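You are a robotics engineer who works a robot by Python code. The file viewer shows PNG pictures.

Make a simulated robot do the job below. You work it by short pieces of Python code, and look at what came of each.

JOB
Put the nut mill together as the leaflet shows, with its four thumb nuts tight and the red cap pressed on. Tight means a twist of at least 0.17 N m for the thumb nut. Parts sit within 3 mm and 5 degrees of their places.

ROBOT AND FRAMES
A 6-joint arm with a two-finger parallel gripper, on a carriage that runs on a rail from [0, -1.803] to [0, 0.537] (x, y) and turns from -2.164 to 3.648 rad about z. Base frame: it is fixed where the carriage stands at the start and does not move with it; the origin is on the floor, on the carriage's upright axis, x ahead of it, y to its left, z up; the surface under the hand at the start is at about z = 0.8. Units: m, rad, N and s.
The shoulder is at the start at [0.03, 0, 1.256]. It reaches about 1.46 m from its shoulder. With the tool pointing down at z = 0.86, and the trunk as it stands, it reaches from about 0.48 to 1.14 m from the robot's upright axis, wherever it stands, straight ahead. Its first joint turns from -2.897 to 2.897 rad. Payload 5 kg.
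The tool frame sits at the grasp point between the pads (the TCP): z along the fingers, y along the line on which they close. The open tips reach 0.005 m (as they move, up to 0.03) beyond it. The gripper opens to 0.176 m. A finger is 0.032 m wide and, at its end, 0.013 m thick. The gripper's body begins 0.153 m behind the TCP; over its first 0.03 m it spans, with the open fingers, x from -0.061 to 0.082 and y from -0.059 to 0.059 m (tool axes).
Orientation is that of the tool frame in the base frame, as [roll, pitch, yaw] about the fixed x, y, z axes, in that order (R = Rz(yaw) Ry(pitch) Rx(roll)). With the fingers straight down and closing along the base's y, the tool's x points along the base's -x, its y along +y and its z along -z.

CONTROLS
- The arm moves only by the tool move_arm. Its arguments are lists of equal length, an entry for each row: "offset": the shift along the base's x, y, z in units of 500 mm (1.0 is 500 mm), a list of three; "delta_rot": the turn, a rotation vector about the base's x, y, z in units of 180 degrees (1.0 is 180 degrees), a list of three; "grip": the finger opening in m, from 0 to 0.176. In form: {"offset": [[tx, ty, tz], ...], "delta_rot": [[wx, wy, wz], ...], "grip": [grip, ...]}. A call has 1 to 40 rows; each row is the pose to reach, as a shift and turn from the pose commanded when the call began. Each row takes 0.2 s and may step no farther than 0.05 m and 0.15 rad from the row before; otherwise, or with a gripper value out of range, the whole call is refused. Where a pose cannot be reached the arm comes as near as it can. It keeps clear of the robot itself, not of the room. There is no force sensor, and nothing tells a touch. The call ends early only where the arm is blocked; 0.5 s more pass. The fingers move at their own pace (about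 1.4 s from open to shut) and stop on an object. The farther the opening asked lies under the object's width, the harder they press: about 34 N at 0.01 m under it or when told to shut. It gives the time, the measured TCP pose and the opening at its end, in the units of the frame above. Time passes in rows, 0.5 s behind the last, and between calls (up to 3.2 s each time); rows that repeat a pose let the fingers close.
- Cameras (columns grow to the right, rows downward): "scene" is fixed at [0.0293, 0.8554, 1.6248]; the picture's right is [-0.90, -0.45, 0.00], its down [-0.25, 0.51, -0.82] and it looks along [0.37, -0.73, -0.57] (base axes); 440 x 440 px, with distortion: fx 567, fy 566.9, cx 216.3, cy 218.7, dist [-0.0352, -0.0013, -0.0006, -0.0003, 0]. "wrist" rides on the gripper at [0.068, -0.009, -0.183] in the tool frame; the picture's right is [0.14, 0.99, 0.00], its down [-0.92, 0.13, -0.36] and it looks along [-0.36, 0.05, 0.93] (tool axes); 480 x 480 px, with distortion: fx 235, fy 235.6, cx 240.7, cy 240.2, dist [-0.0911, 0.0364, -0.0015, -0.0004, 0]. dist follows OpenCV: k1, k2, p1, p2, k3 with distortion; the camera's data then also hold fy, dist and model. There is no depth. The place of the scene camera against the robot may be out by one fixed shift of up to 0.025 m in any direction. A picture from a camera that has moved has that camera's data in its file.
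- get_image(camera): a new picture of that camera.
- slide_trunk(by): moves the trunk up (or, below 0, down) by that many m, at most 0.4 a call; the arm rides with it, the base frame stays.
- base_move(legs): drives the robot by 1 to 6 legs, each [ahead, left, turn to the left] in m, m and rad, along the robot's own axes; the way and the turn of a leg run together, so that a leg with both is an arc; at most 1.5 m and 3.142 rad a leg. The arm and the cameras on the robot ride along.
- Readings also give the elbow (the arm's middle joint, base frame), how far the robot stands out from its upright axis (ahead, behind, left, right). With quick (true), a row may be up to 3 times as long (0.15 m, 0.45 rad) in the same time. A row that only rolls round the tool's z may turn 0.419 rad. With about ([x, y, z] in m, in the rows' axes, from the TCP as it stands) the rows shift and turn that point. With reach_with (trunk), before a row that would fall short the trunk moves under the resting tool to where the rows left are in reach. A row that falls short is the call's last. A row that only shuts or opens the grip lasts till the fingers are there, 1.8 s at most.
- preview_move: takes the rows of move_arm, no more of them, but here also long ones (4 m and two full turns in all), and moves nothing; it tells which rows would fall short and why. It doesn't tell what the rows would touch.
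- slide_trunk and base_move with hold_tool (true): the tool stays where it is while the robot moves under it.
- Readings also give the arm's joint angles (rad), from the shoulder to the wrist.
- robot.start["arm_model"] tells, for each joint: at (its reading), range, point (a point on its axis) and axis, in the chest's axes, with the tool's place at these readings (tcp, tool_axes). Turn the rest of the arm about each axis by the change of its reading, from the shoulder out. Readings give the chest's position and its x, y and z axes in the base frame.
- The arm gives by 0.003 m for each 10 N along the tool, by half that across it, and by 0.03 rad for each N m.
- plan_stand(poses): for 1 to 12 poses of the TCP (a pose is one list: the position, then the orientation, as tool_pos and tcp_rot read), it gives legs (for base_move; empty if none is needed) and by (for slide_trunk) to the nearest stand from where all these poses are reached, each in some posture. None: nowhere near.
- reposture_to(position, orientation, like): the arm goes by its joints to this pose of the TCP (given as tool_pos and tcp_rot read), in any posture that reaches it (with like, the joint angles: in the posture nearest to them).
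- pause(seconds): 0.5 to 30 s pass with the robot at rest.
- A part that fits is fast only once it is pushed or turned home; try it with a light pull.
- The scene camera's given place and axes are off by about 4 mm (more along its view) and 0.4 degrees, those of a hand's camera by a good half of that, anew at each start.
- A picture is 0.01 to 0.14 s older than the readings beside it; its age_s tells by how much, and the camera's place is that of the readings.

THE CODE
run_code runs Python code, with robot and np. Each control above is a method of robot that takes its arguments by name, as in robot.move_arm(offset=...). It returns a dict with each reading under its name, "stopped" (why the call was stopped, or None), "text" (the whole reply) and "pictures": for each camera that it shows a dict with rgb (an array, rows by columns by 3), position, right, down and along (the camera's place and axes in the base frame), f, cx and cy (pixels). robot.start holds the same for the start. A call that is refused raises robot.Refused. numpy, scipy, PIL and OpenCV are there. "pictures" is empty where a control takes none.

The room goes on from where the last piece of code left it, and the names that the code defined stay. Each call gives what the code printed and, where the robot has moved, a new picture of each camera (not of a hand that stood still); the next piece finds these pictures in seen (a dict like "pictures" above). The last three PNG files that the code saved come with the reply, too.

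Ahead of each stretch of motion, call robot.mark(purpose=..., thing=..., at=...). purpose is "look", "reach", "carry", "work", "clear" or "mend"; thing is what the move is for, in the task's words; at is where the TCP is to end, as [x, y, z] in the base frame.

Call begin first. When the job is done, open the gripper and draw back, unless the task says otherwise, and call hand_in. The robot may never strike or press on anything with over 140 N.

Request:
begin()

```text
The code runs in /workdir/runs/start0.
time: 0.0
tool_pos: [0.3857, -0.55, 1.0702]
tcp_rot: [-3.14, -0.001, -3.141]
opening: 0.1759
joint angles: [0.997, 0.55, 0.0, 2.061, 0.0, 0.532, -0.997]
elbow: [0.2351, -0.3181, 1.7856]
trunk travel left (down, up): [-0.223, 0.127]
robot x, y, heading: [0.0016, -0.0017, -0.001]
stands out: [0.454, 0.247, 0.767, 2.033]
chest position: [0.0, -0.0013, 1.2553]
chest axes: [[1.0, 0.0, 0.0], [0.0, 1.0, 0.0], [0.0, 0.0, 1.0]]
at 0 s; pictures: scene, wrist
```

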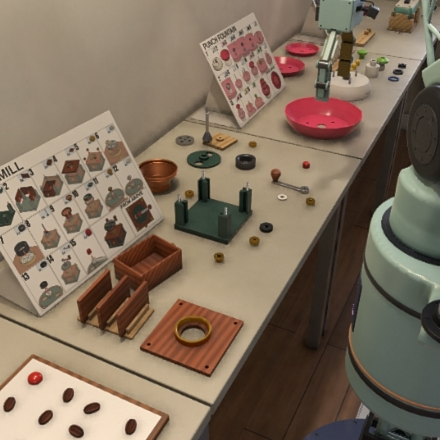

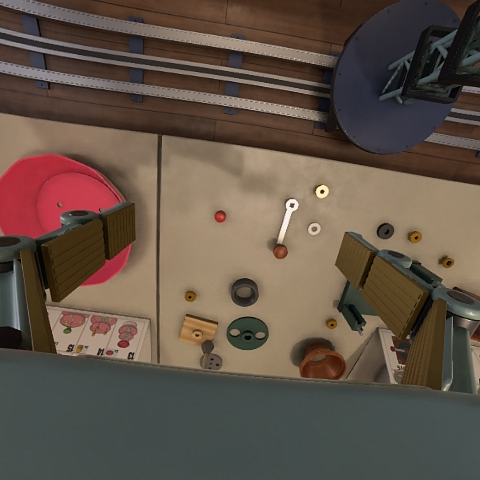

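```python
import cv2, json
from PIL import Image
print({k:(v if k not in('pictures',) else None) for k,v in robot.start.items()})
for k,p in robot.start['pictures'].items():
    print(k,{a:b for a,b in p.items() if a!='rgb'})
def save(rgb,name,box=None,scale=3):
    im=Image.fromarray(rgb)
    if box: im=im.crop(box)
    im=im.resize((int(im.width*scale),int(im.height*scale)),Image.LANCZOS); im.save(name)
S0=robot.start['pictures']
save(S0['scene']['rgb'],'a.png',(0,100,180,320),6)
save(S0['scene']['rgb'],'b.png',(60,110,340,390),4)
save(S0['wrist']['rgb'],'c.png',(160,160,480,400),4)
```

```text
{'stopped': None, 'text': 'time: 0.0\ntool_pos: [0.3857, -0.55, 1.0702]\ntcp_rot: [-3.14, -0.001, -3.141]\nopening: 0.1759\njoint angles: [0.997, 0.55, 0.0, 2.061, 0.0, 0.532, -0.997]\nelbow: [0.2351, -0.3181, 1.7856]\ntrunk travel left (down, up): [-0.223, 0.127]\nrobot x, y, heading: [0.0016, -0.0017, -0.001]\nstands out: [0.454, 0.247, 0.767, 2.033]\nchest position: [0.0, -0.0013, 1.2553]\nchest axes: [[1.0, 0.0, 0.0], [0.0, 1.0, 0.0], [0.0, 0.0, 1.0]]', 'time': 0.0, 'tool_pos': [0.3857, -0.55, 1.0702], 'tcp_rot': [-3.14, -0.001, -3.141], 'opening': 0.1759, 'joint angles': [0.997, 0.55, 0.0, 2.061, 0.0, 0.532, -0.997], 'elbow': [0.2351, -0.3181, 1.7856], 'trunk travel left (down, up)': [-0.223, 0.127], 'robot x, y, heading': [0.0016, -0.0017, -0.001], 'stands out': [0.454, 0.247, 0.767, 2.033], 'chest position': [0.0, -0.0013, 1.2553], 'chest axes': [[1.0, 0.0, 0.0], [0.0, 1.0, 0.0], [0.0, 0.0, 1.0]], 'pictures': None, 'arm_model': {'at': [0.99728, 0.54908, 0.0, 2.06071, 0.0, 0.5318, -0.99728], 'range': [[-2.86234, 2.86234], [-1.46608, 2.05949], [0.0, 0.0], [0.03491, 2.56563], [-2.86234, 2.86234], [-2.00713, 2.00713], [-3.00197, 3.00197]], 'point': [[0.03, 0.0, -0.178], [0.03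, 0.0, 0.0], [0.0852, -0.0854, 0.1662], [0.2348, -0.317, 0.5307], [0.2972, -0.4137, 0.4237], [0.3853, -0.55, 0.1481], [0.3853, -0.55, 0.0781]], 'axis': [[0.0, 0.0, -1.0], [0.84, 0.5426, 0.0], [0.0, 0.0, 0.0], [0.84, 0.5426, 0.0], [0.2752, -0.426, -0.8618], [0.84, 0.5426, 0.0], [0.0, -0.0001, -1.0]], 'slides': [False, False, False, False, False, False, False], 'tcp': [0.3853, -0.55, -0.1849], 'tool_axes': [[-1.0, 0.0, 0.0], [0.0, 1.0, -0.0001], [0.0, -0.0001, -1.0]]}}
scene {'position': array([0.0293, 0.8554, 1.6248]), 'right': array([-0.8953, -0.4454,  0.    ]), 'down': array([-0.2545,  0.5115, -0.8207]), 'along': array([ 0.3655, -0.7348, -0.5713]), 'f': 567.0, 'cx': 216.3, 'cy': 218.7, 'fy': 566.9, 'dist': array([-0.0352, -0.0013, -0.0006, -0.0003,  0.    ]), 'model': 'radial', 'age_s': 0.03}
wrist {'position': array([ 0.3191, -0.5583,  1.2532]), 'right': array([-0.1383,  0.9904,  0.0018]), 'down': array([0.9236, 0.1283, 0.3613]), 'along': array([ 0.3576,  0.0517, -0.9324]), 'f': 235.0, 'cx': 240.7, 'cy': 240.2, 'fy': 235.6, 'dist': array([-0.0911,  0.0364, -0.0015, -0.0004,  0.    ]), 'model': 'radial', 'age_s': 0.026}
at 0 s; pictures: a.png, b.png, c.png
```

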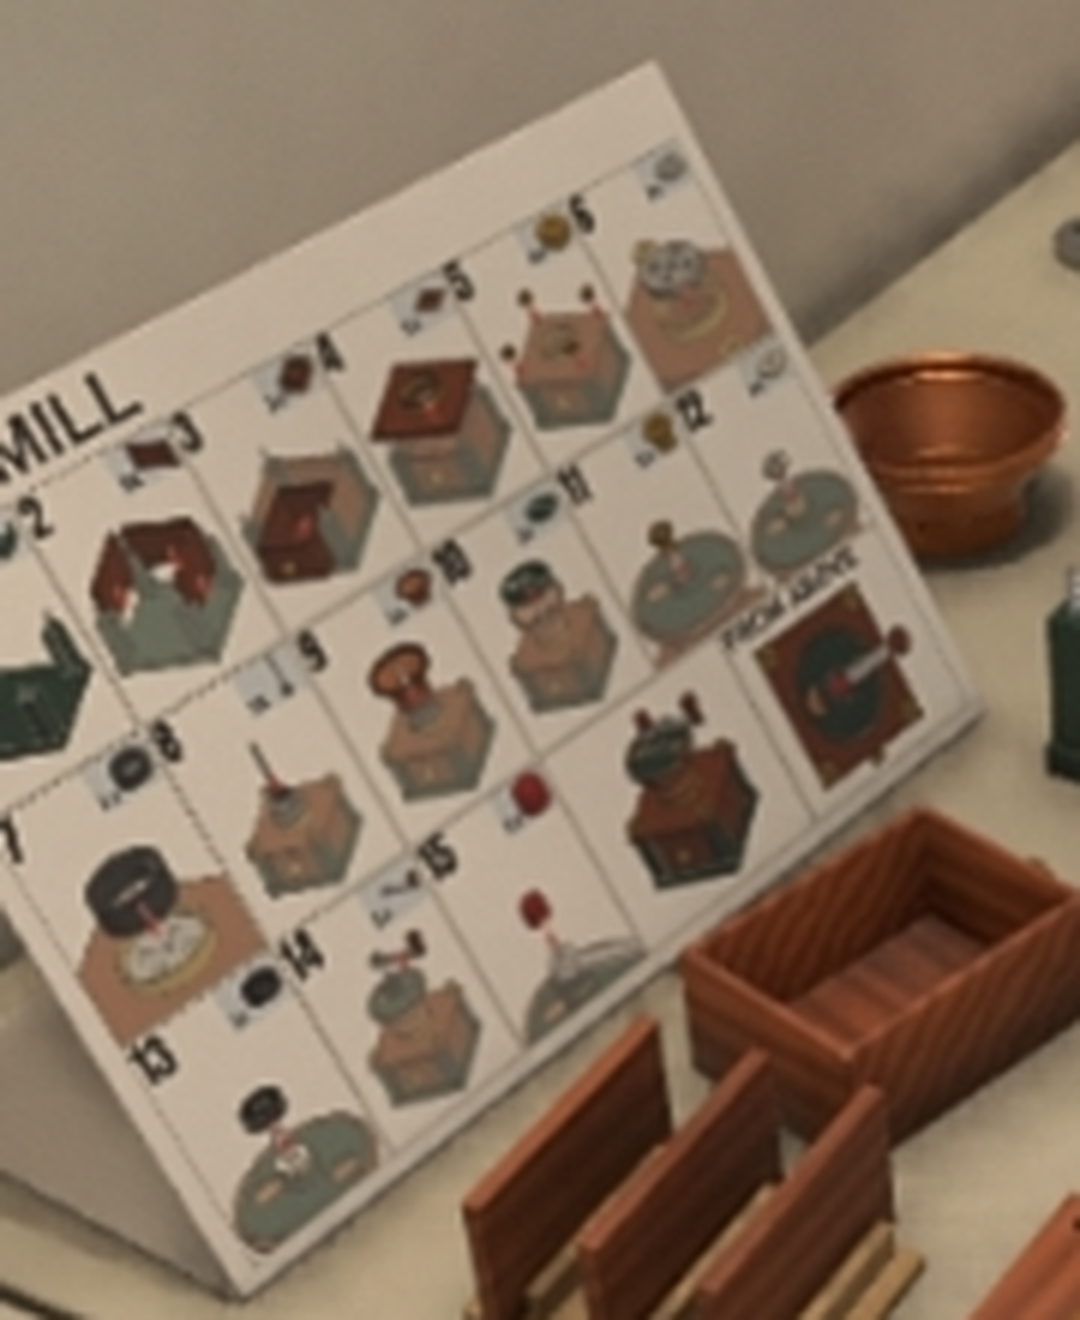

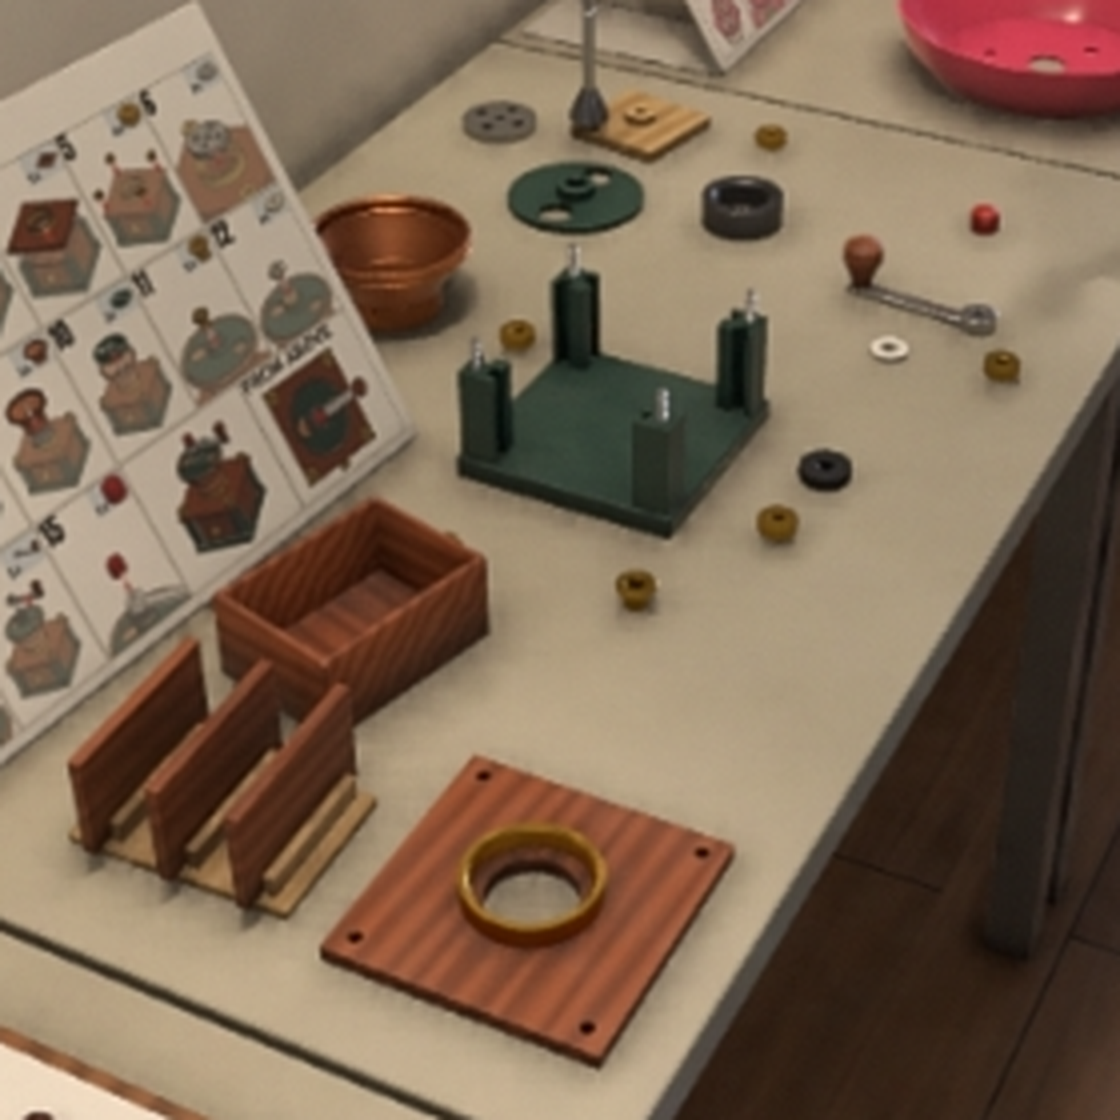

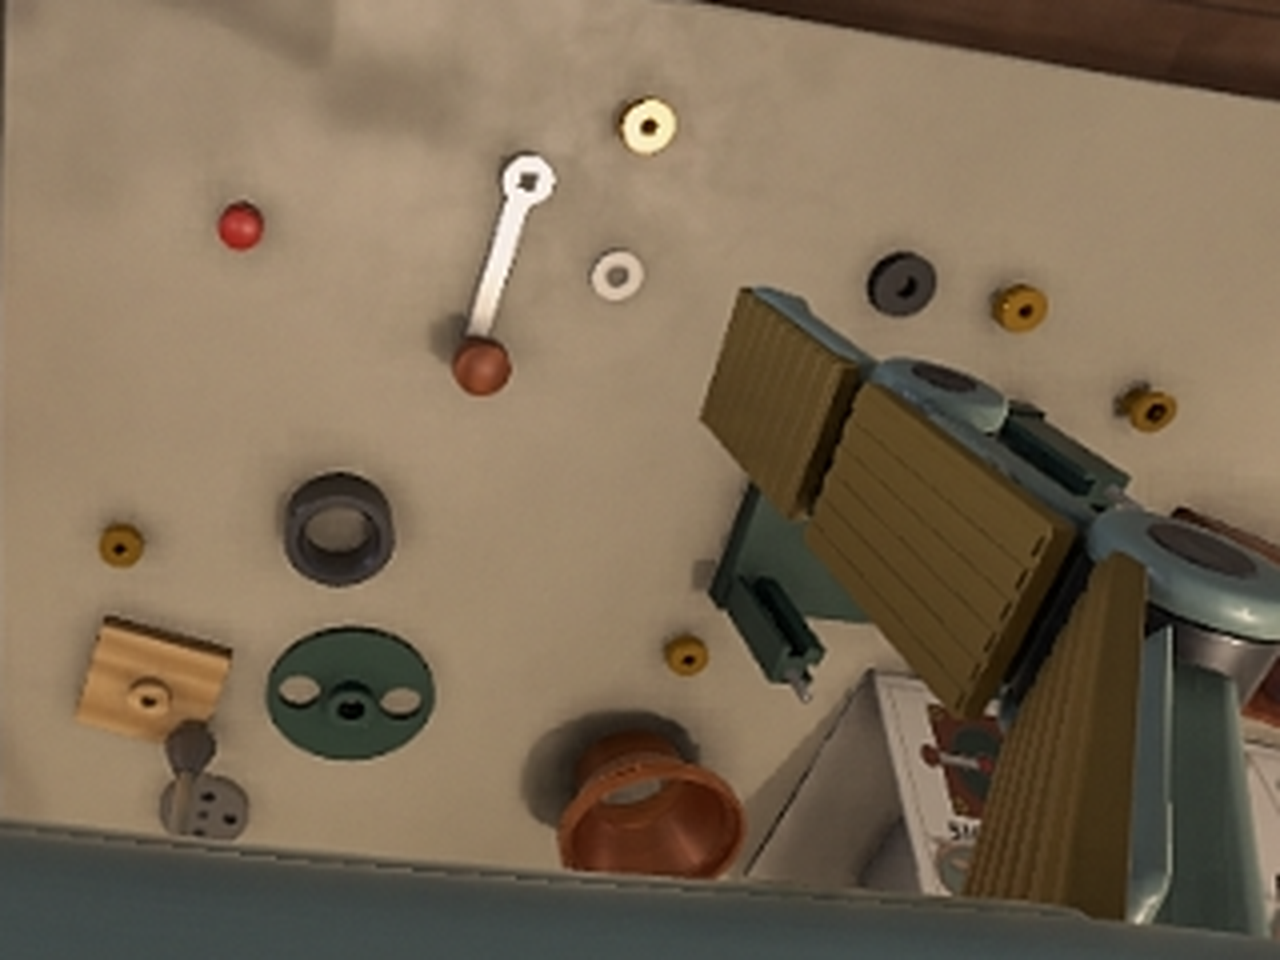

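```python
from scipy.spatial.transform import Rotation as Rot
def grab(cam,n=1):
    ps=[robot.get_image(camera=cam)['pictures'][cam] for _ in range(n)]
    p=dict(ps[-1]); p['f32']=np.mean([q['rgb'].astype(np.float32) for q in ps],0); p['rgb']=np.clip(p['f32']+.5,0,255).astype(np.uint8)
    return p
def Kof(p): return np.array([[p['f'],0,p['cx']],[0,p['fy'],p['cy']],[0,0,1.]])
def Rof(p):
    R=np.array([p['right'],p['down'],p['along']],float).T
    u,s,vt=np.linalg.svd(R); return u@vt
def ray(p,uv):
    uv=np.array(uv,float).reshape(-1,1,2)
    n=cv2.undistortPointsIter(uv,Kof(p),np.array(p['dist'],float),None,None,(3,50,1e-10)).reshape(-1,2)
    d=np.c_[n,np.ones(len(n))]@Rof(p).T
    return d/np.linalg.norm(d,axis=1,keepdims=True)
def onz(p,uv,z):
    d=ray(p,uv); o=np.array(p['position']); t=(z-o[2])/d[:,2]
    return np.squeeze(o+d*t[:,None])
def proj(p,X):
    X=np.array(X,float).reshape(-1,3); c=(X-np.array(p['position']))@Rof(p)
    uv,_=cv2.projectPoints(c,np.zeros(3),np.zeros(3),Kof(p),np.array(p['dist'],float))
    return np.squeeze(uv.reshape(-1,2))
def tri(obs):
    A=np.zeros((3,3));b=np.zeros(3)
    for p,uv in obs:
        d=ray(p,uv)[0];M=np.eye(3)-np.outer(d,d);A+=M;b+=M@np.array(p['position'])
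    X=np.linalg.solve(A,b)
    return X,[np.round(proj(p,X)-np.array(uv),1) for p,uv in obs]
def crop(p,box,scale,name=None,grid=10,gain=1.0,pts=None):
    x0,y0,x1,y1=box
    a=p['rgb'] if isinstance(p,dict) else p
    a=np.clip(255*(a/255.)**(1/gain),0,255).astype(np.uint8)
    im=cv2.resize(a[y0:y1,x0:x1],None,fx=scale,fy=scale,interpolation=cv2.INTER_CUBIC)
    im=np.ascontiguousarray(im)
    if grid:
        for x in range((x0//grid+1)*grid,x1,grid):
            X=int((x-x0+.5)*scale); cv2.line(im,(X,0),(X,8),(255,255,0),1); cv2.putText(im,str(x),(X-12,20),0,.38,(255,255,0),1)
        for y in range((y0//grid+1)*grid,y1,grid):
            Y=int((y-y0+.5)*scale); cv2.line(im,(0,Y),(8,Y),(255,255,0),1); cv2.putText(im,str(y),(10,Y+4),0,.38,(255,255,0),1)
    if pts is not None:
        for u,v in np.array(pts).reshape(-1,2):
            if np.isfinite(u) and abs(u)<2000 and abs(v)<2000: cv2.circle(im,(int(round((u-x0+.5)*scale-.5)),int(round((v-y0+.5)*scale-.5))),1,(0,255,255),-1)
    if name: Image.fromarray(im).save(name)
    return im
np.set_printoptions(precision=4,suppress=True,linewidth=160)
sc0=grab('scene',12); wr0=grab('wrist',12)
crop(sc0,(165,95,285,185),10,'a.png',gain=1.2)
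crop(wr0,(170,270,290,380),10,'b.png',gain=1.2)
crop(sc0,(160,160,330,275),7,'c.png',gain=1.4)
```

```text
at 0 s; pictures: a.png, b.png, c.png
```

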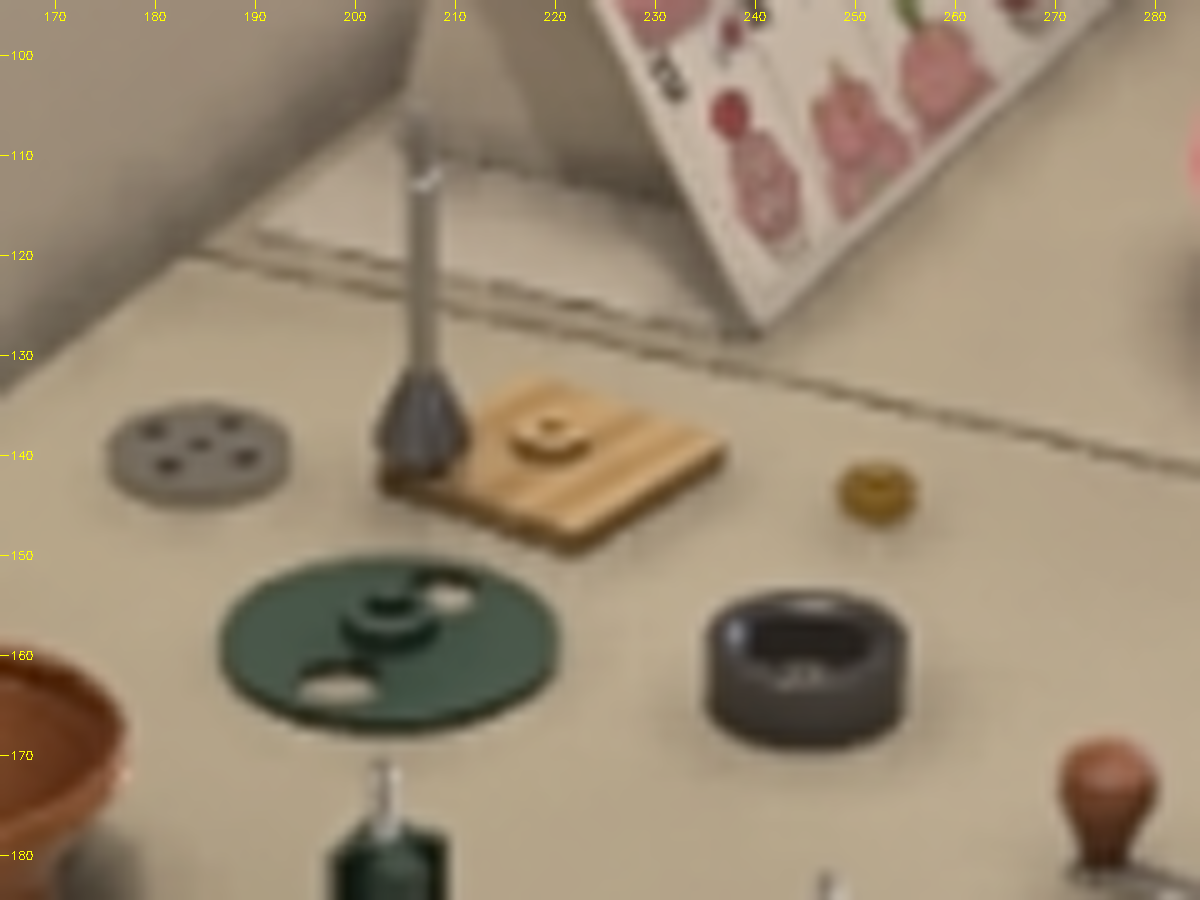

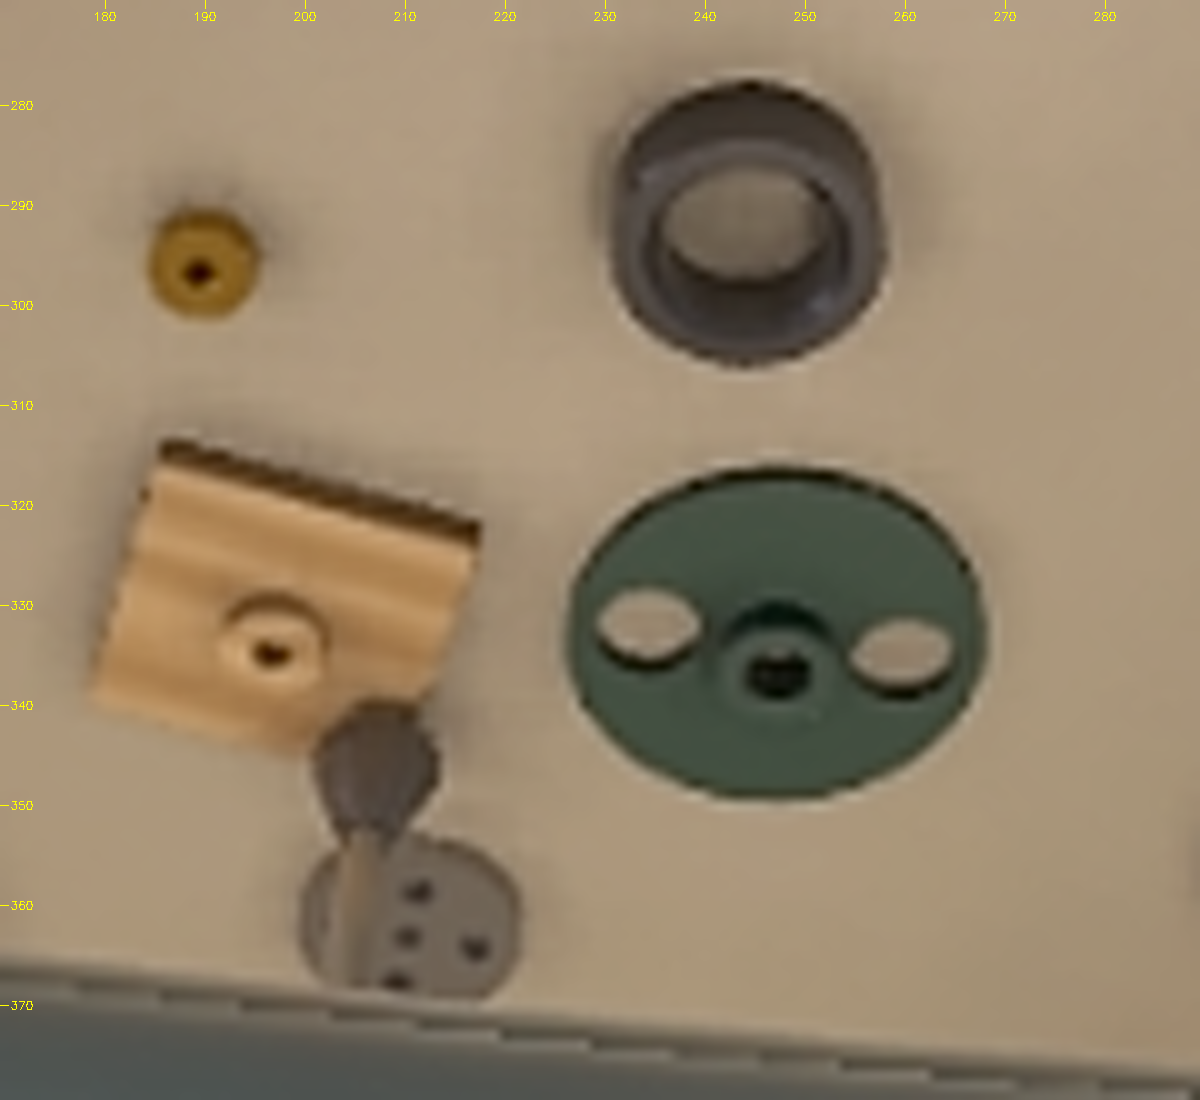

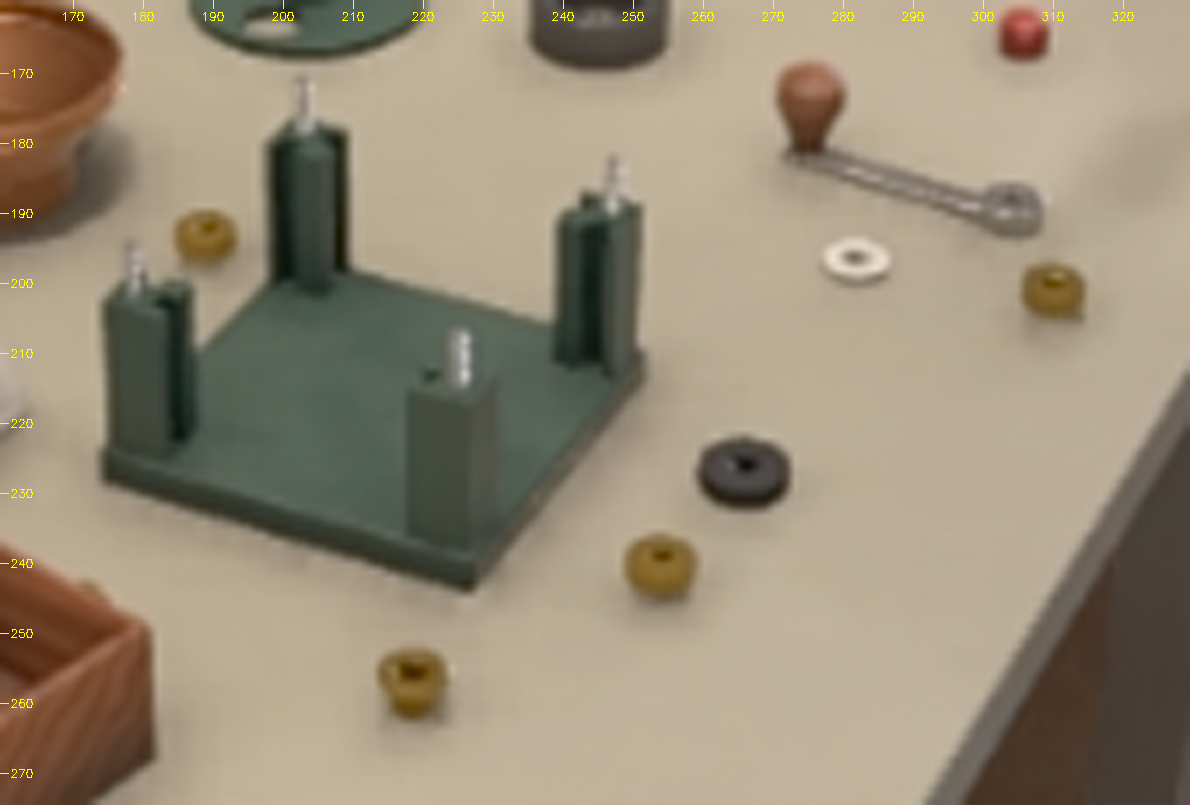

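```python
crop(wr0,(200,170,480,345),4.5,'a.png',gain=1.2)
pairs={'nutA':((252.3,143),(189.4,296.6)),'boss':((219.6,137.2),(196.6,334.8)),'sieve':((184.5,139),(210.2,363.2)),'lid':((203.5,155),(247.2,337)),
'cone_top':((206.6,131.5),(205.6,352.6)),'washer':((281.8,196.4),(313.8,228.6)),'nutB':((310,199.2),(321.8,191.3)),'black':((266,226),(386.2,231.2)),'nutC':((254.2,239),(415.8,237.6)),'bush':((218.5,255.7),(448.3,262.6)),'nutD':((189,192),(331.5,324.5)),'cap':((305.8,164),(219.8,216)),'knob':((275.3,173),(280.2,251.3)),'crankeye':((304.2,188.5),(291.7,204.8)),'stud':((203,171),(361.5,333.5))}
for k,(a,b) in pairs.items():
    X,e=tri([(sc0,a),(wr0,b)]); print(k,X,e)
for k,uv in {'b1':(227.2,243.8),'b2':(174.7,227.8),'b3':(251.8,213.5),'top1':(209.8,376.3),'top2':(140.3,348),'top3':(243.5,323.5),'dr':(181.8,268),'leafR':(163,219),'leafL':(40,316),'edge':(320,225),'cone':(207,140)}.items():
    print(k,onz(sc0,uv,0.8))
src=np.float32([[108.8,110],[163.2,218.5],[40,315.5],[-44,190]])
H=cv2.getPerspectiveTransform(src,np.float32([[1400,0],[1400,950],[0,950],[0,0]]))
Image.fromarray(cv2.warpPerspective(sc0['rgb'],H,(1400,950),flags=cv2.INTER_CUBIC)).save('b.png')
crop(sc0,(65,225,255,385),6.5,'c.png',gain=1.3)
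```

```text
nutA [ 0.6435 -0.6307  0.8009] [array([-0.5, -0.5]), array([ 0.1, -1. ])]
boss [ 0.7463 -0.6061  0.8097] [array([-0.5, -0.6]), array([ 0.2, -1. ])]
sieve [ 0.8514 -0.5651  0.7985] [array([-0.4, -0.7]), array([ 0.2, -1. ])]
lid [ 0.7392 -0.4824  0.8068] [array([-0.4, -0.5]), array([ 0.1, -0.8])]
cone_top [ 0.7775 -0.5786  0.8339] [array([-0.2, -0.3]), array([ 0.1, -0.5])]
washer [ 0.4485 -0.3864  0.7948] [array([-0.1, -0. ]), array([ 0. , -0.1])]
nutB [ 0.3707 -0.3928  0.8042] [array([0.1, 0. ]), array([-0. ,  0.2])]
black [ 0.4312 -0.2321  0.8   ] [array([0.1, 0. ]), array([-0. ,  0.1])]
nutC [ 0.4344 -0.164   0.8043] [array([-0., -0.]), array([ 0., -0.])]
bush [ 0.4807 -0.0645  0.8071] [array([0.2, 0.1]), array([-0. ,  0.3])]
nutD [ 0.679  -0.2823  0.8037] [array([-0.3, -0.3]), array([ 0. , -0.4])]
cap [ 0.4478 -0.5817  0.7975] [array([-0.1, -0.1]), array([-0. , -0.2])]
knob [ 0.4961 -0.4526  0.8219] [array([-0.3, -0.2]), array([ 0. , -0.6])]
crankeye [ 0.4051 -0.4442  0.8   ] [array([-0.1, -0. ]), array([ 0. , -0.2])]
stud [ 0.6257 -0.2659  0.8911] [array([-0.1, -0.1]), array([-0. , -0.2])]
b1 [ 0.4868 -0.1229  0.8   ]
b2 [ 0.6321 -0.1238  0.8   ]
b3 [ 0.4854 -0.2673  0.8   ]
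top1 [0.3435 0.2503 0.8   ]
top2 [0.494  0.2491 0.8   ]
top3 [0.3433 0.1011 0.8   ]
dr [0.5399 0.0043 0.8   ]
leafR [ 0.6778 -0.1438  0.8   ]
leafL [0.7249 0.2683 0.8   ]
edge [ 0.3117 -0.2965  0.8   ]
cone [ 0.7788 -0.5848  0.8   ]
at 0 s; pictures: a.png, b.png, c.png
```

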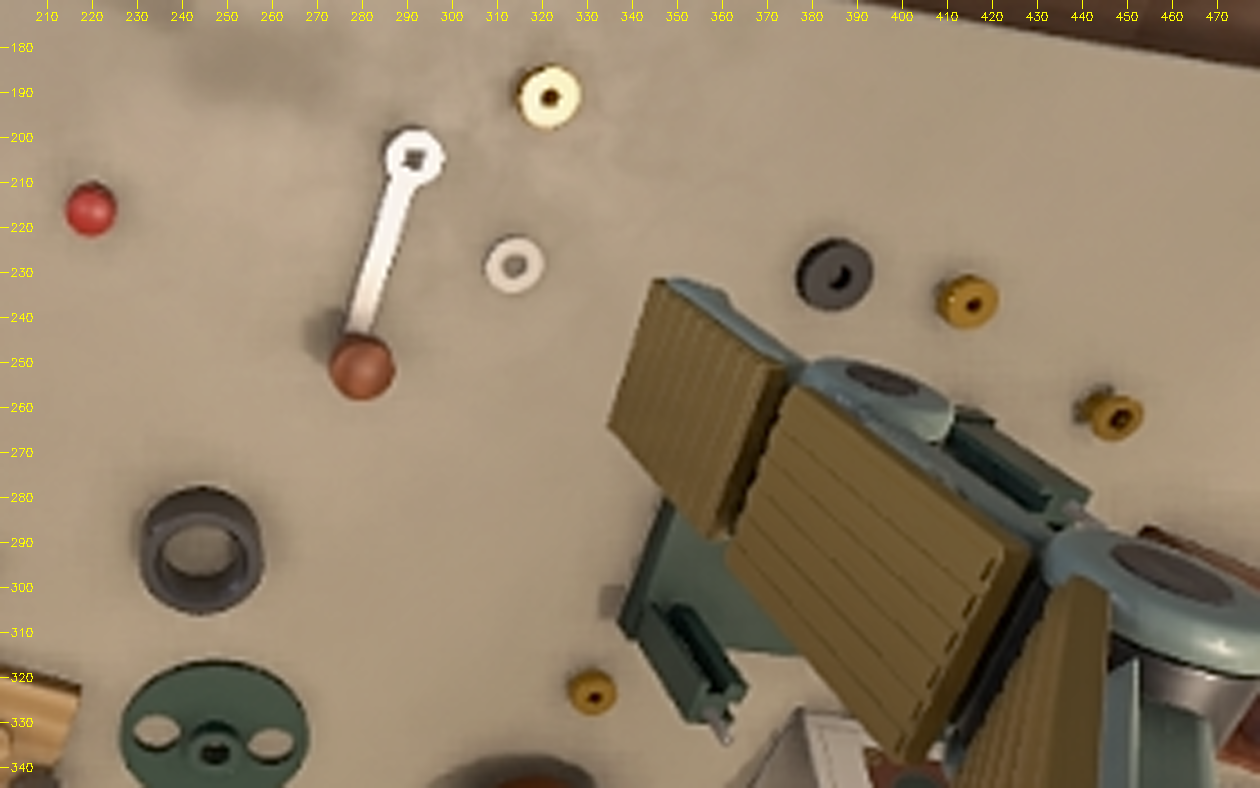

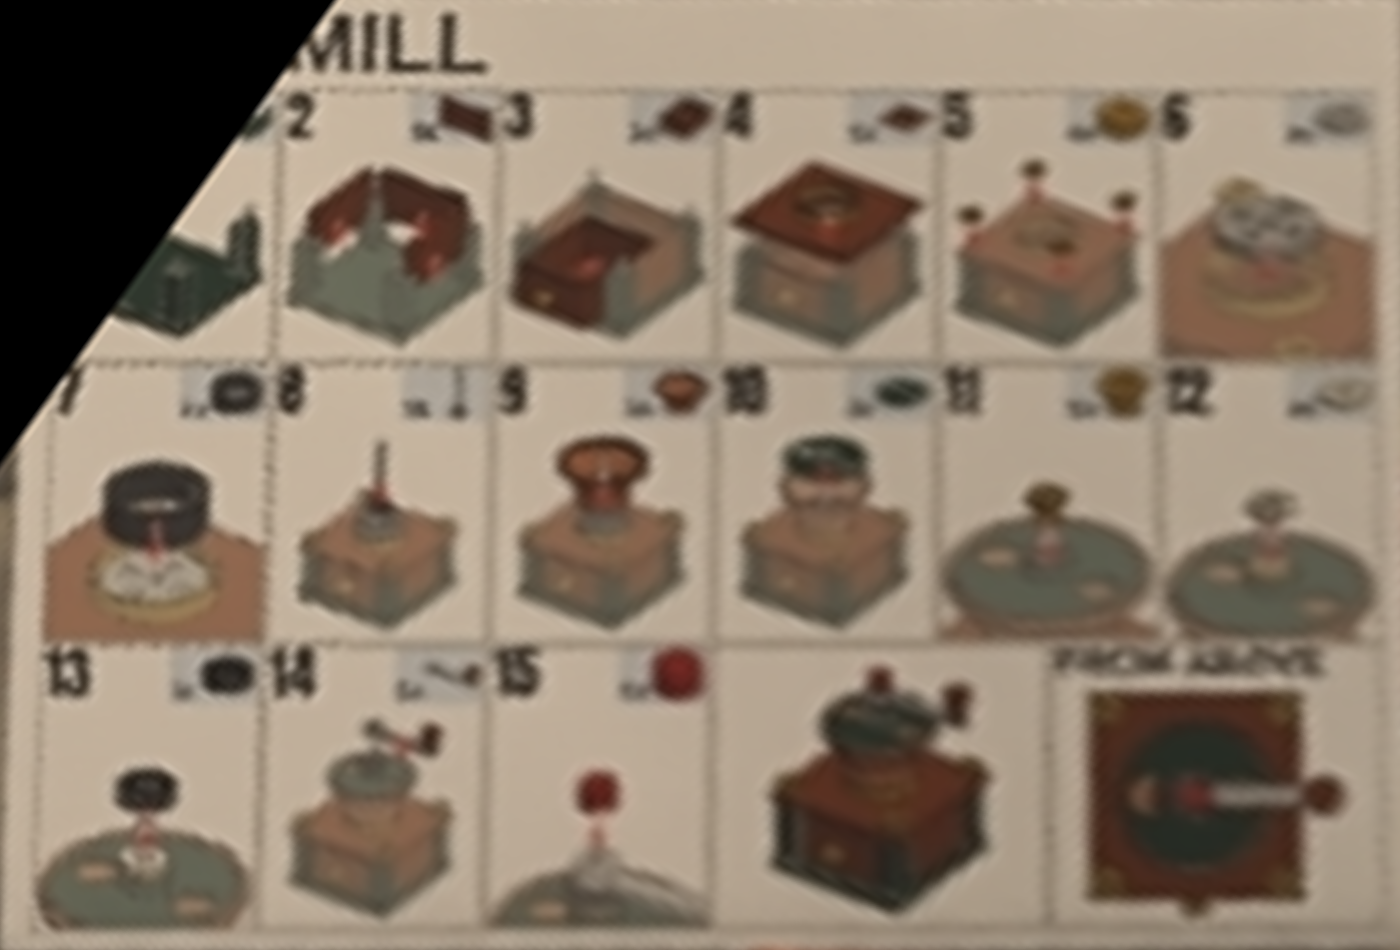

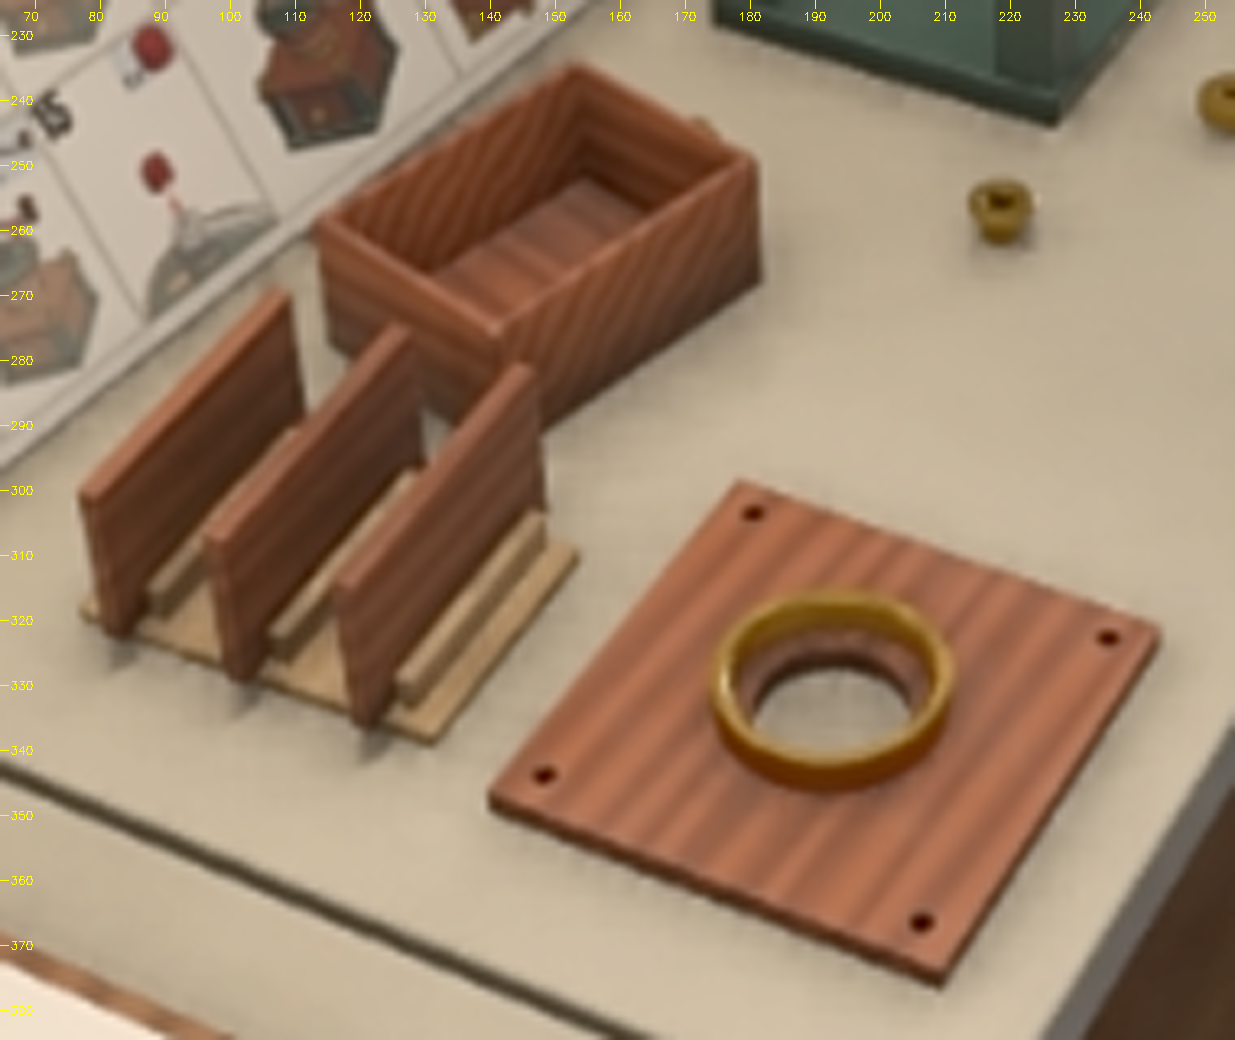

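```python
R0=np.diag([-1.,1,-1])
def Ryaw(psi): return Rot.from_euler('z',psi,degrees=True).as_matrix()@R0
CMD={'p':np.array([0.3853,-0.55,1.0704]),'R':R0.copy(),'g':0.176}
LOG=[]; PICS={}
def Rread(r): return Rot.from_euler('xyz',r['tcp_rot']).as_matrix()
def plan(wps,v=0.04,w=0.13,rad=0.03,acc=0.45):
    # wps: dicts p,R(or yaw),g,v ; returns list of (p,R,g)
    P=[CMD['p'].copy()];Rs=[CMD['R'].copy()];G=[CMD['g']];V=[];W=[]
    for q in wps:
        P.append(np.array(q.get('p',P[-1]),float)); Rs.append(q['R'] if 'R' in q else (Ryaw(q['yaw']) if 'yaw' in q else Rs[-1])); G.append(q.get('g',G[-1])); V.append(q.get('v',v)); W.append(q.get('w',w))
    n=len(V); L=[np.linalg.norm(P[i+1]-P[i]) for i in range(n)]
    rv=[Rot.from_matrix(Rs[i+1]@Rs[i].T).as_rotvec() for i in range(n)]
    def lin(s):
        i=min(int(s),n-1);f=s-i
        return P[i]+(P[i+1]-P[i])*f
    ss=np.linspace(0,n,n*300+1); pp=np.array([lin(s) for s in ss])
    for i in range(1,n):
        if min(L[i-1],L[i])<1e-5: continue
        r=min(wps[i-1].get('r',rad),.45*L[i-1],.45*L[i])
        if r<=0: continue
        s0=i-r/L[i-1];s1=i+r/L[i];a=lin(s0);c=lin(s1)
        m=(ss>=s0)&(ss<=s1);t=np.where(ss[m]<i,.5*(ss[m]-s0)/(i-s0),.5+.5*(ss[m]-i)/(s1-i))[:,None]
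        pp[m]=(1-t)**2*a+2*t*(1-t)*P[i]+t*t*c
    seg=np.minimum((ss[:-1]+1e-9).astype(int),n-1)
    dl=np.linalg.norm(np.diff(pp,axis=0),axis=1); da=np.array([np.linalg.norm(rv[i])/300 for i in seg])
    d=np.maximum(np.maximum(dl/0.04,da/0.13),1e-7)
    vm=np.minimum(np.where(dl>1e-9,np.array(V)[seg]/np.maximum(dl,1e-12),1e9),np.where(da>1e-9,np.array(W)[seg]/np.maximum(da,1e-12),1e9))*d
    vm=np.minimum(vm,4.); u=np.r_[0,np.minimum(vm[:-1],vm[1:]),0]
    for i in range(len(d)): u[i+1]=min(u[i+1],np.sqrt(u[i]**2+2*acc*d[i]))
    for i in range(len(d)-1,-1,-1): u[i]=min(u[i],np.sqrt(u[i+1]**2+2*acc*d[i]))
    T=np.r_[0,np.cumsum(2*d/np.maximum(u[:-1]+u[1:],1e-9))]; N=max(1,int(np.ceil(T[-1])))
    rows=[]
    for k in range(1,N+1):
        t=T[-1]*k/N; s=np.interp(t,T,ss); i=min(int(s-1e-9),n-1); f=s-i
        p=np.array([np.interp(t,T,pp[:,j]) for j in range(3)])
        rows.append((p,Rot.from_rotvec(rv[i]*f).as_matrix()@Rs[i],G[i+1]))
    return rows
def args_of(rows):
    off=[];dr=[];prev=np.zeros(3)
    for p,R,g in rows:
        off.append(((p-CMD['p'])/0.5).tolist()); r=Rot.from_matrix(R@CMD['R'].T).as_rotvec(); a=np.linalg.norm(r)
        if a>1e-6:
            alt=r*(a-2*np.pi)/a
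            if np.linalg.norm(alt-prev)<np.linalg.norm(r-prev): r=alt
        prev=r; dr.append((r/np.pi).tolist())
    return dict(offset=off,delta_rot=dr,grip=[float(r[2]) for r in rows])
def run(rows,quiet=False):
    global last
    while rows:
        part,rows=rows[:40],rows[40:]
        r=robot.move_arm(**args_of(part)); last=r
        CMD.update(p=part[-1][0].copy(),R=part[-1][1].copy(),g=part[-1][2])
        e=np.array(r['tool_pos'])-CMD['p']; er=Rot.from_matrix(Rread(r)@CMD['R'].T).as_rotvec()
        LOG.append((dict(CMD),{k:v for k,v in r.items() if k!='pictures'}))
        if not quiet or r['stopped']: print('t',r['time'],'rows',len(part),'pos',r['tool_pos'],'err mm',np.round(e*1e3,1),'rot mrad',np.round(er*1e3,1),'open',r['opening'],'j',r['joint angles'],'chest z',r['chest position'][2],'STOP:' if r['stopped'] else '',r['stopped'] or '')
        if r['stopped']: print(r['text']); raise RuntimeError('stopped')
    return r
def go(*wps,**k): return run(plan(list(wps),**k))
def prev(*wps,**k):
    rows=plan(list(wps),**k); st=max(1,int(np.ceil(len(rows)/40))); rows=rows[::-1][::st][::-1]
    print(robot.preview_move(**args_of(rows))['text'])
def grip(g): return run([(CMD['p'].copy(),CMD['R'].copy(),g)])
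def snap(name,n=6,cam='wrist'):
    p=grab(cam,n); p['cmd']=dict(CMD); p['read']={k:v for k,v in last.items() if k!='pictures'}; PICS[name]=p; return p
last=robot.start; wr0['cmd']=dict(CMD); wr0['read']={k:v for k,v in last.items() if k!='pictures'}; PICS['w0']=wr0
prev(dict(p=[0.53,-0.2,0.98]),dict(p=[0.56,0.1,0.98],yaw=90),dict(p=[0.56,0.2,0.88]))
prev(dict(p=[0.53,-0.2,0.98]),dict(p=[0.5,0.1,0.98]),dict(p=[0.42,0.175,0.83]))
```

```text
every row is in reach
every row is in reach
at 0 s; pictures: scene, wrist
```

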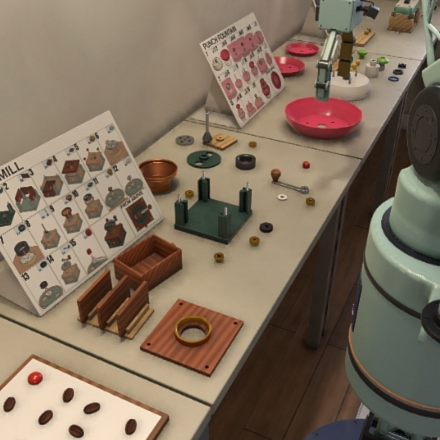

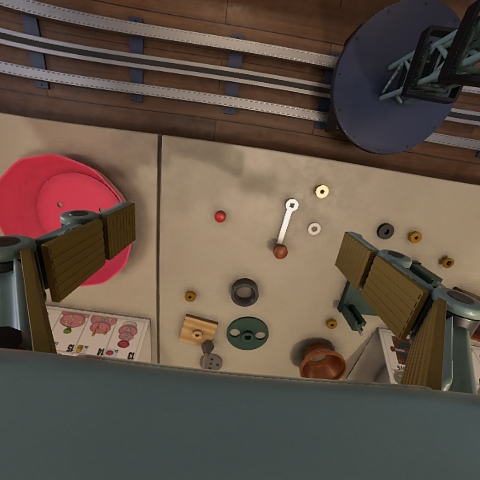

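```python
robot.mark(purpose='reach',thing='wall panel',at=[0.56,0.2,0.88])
go(dict(p=[0.56,-0.2,0.96]))
p=snap('b1')
crop(p,(120,100,400,380),4.5,'a.png',gain=1.5,grid=20)
```

```text
t 3.1 rows 13 pos [0.5596, -0.1994, 0.9602] err mm [-0.4  0.6  0.2] rot mrad [-5.6  0.  -0.6] open 0.1759 j [0.36, 0.651, 0.0, 2.293, -0.026, 0.197, -0.333] chest z 1.2553
at 3 s; pictures: scene, wrist, a.png
```

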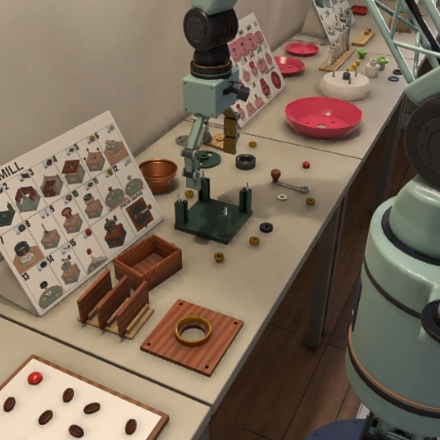

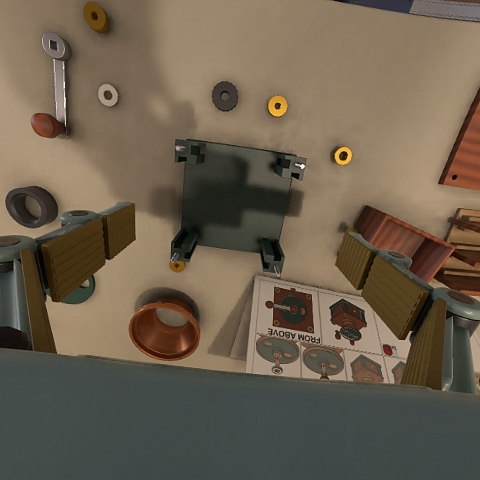

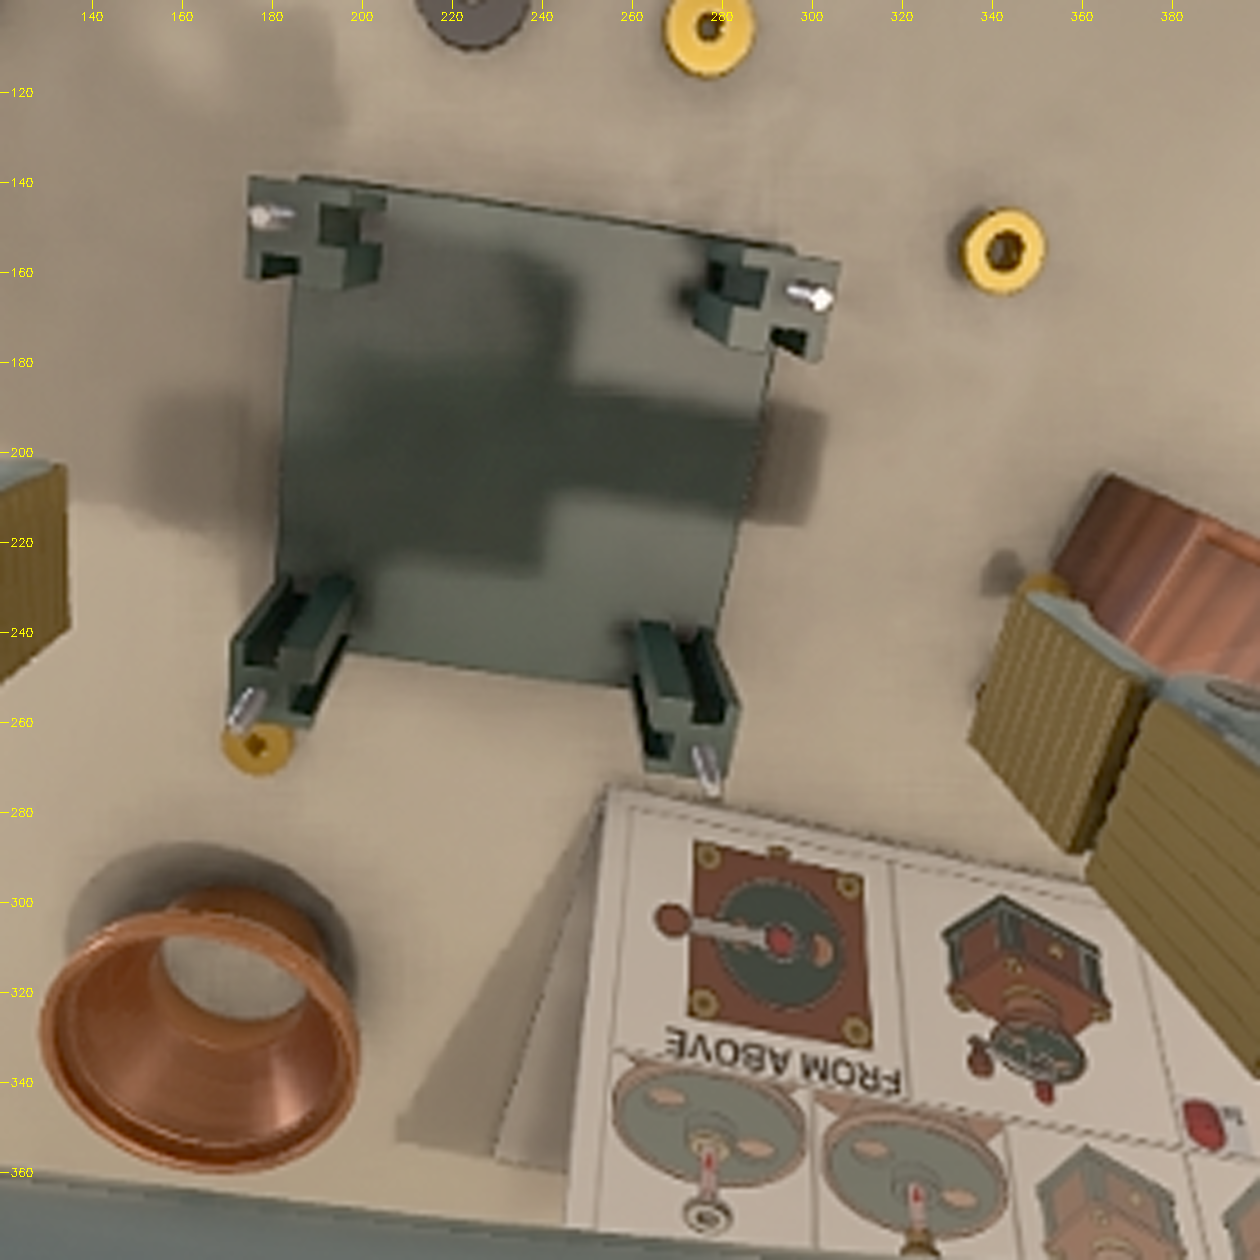

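```python
go(dict(p=[0.57,0.04,0.96],yaw=55,g=0.10))
p=snap('m1')
go(dict(p=[0.57,0.19,0.95],yaw=90,g=0.028))
p=snap('r1'); sc1=grab('scene',6)
crop(p,(100,100,400,380),4.2,'a.png',gain=1.4,grid=20)
crop(PICS['m1'],(0,0,480,380),2.8,'b.png',gain=1.4,grid=20)
crop(sc1,(40,130,220,350),5,'c.png',gain=1.4,grid=20,pts=proj(sc1,[last['tool_pos']]))
```

```text
t 5.5 rows 10 pos [0.5704, 0.0396, 0.9591] err mm [ 0.4 -0.4 -0.9] rot mrad [-0.9 -1.3  3.7] open 0.1002 j [-0.075, 0.639, 0.0, 2.347, -0.005, 0.154, -0.883] chest z 1.2553  
t 7.4 rows 7 pos [0.5699, 0.1896, 0.9513] err mm [-0.1 -0.4  1.3] rot mrad [-2.   1.6  3.8] open 0.0276 j [-0.339, 0.668, 0.0, 2.279, -0.007, 0.195, -1.229] chest z 1.2553
at 7 s; pictures: scene, wrist, a.png, b.png, c.png
```

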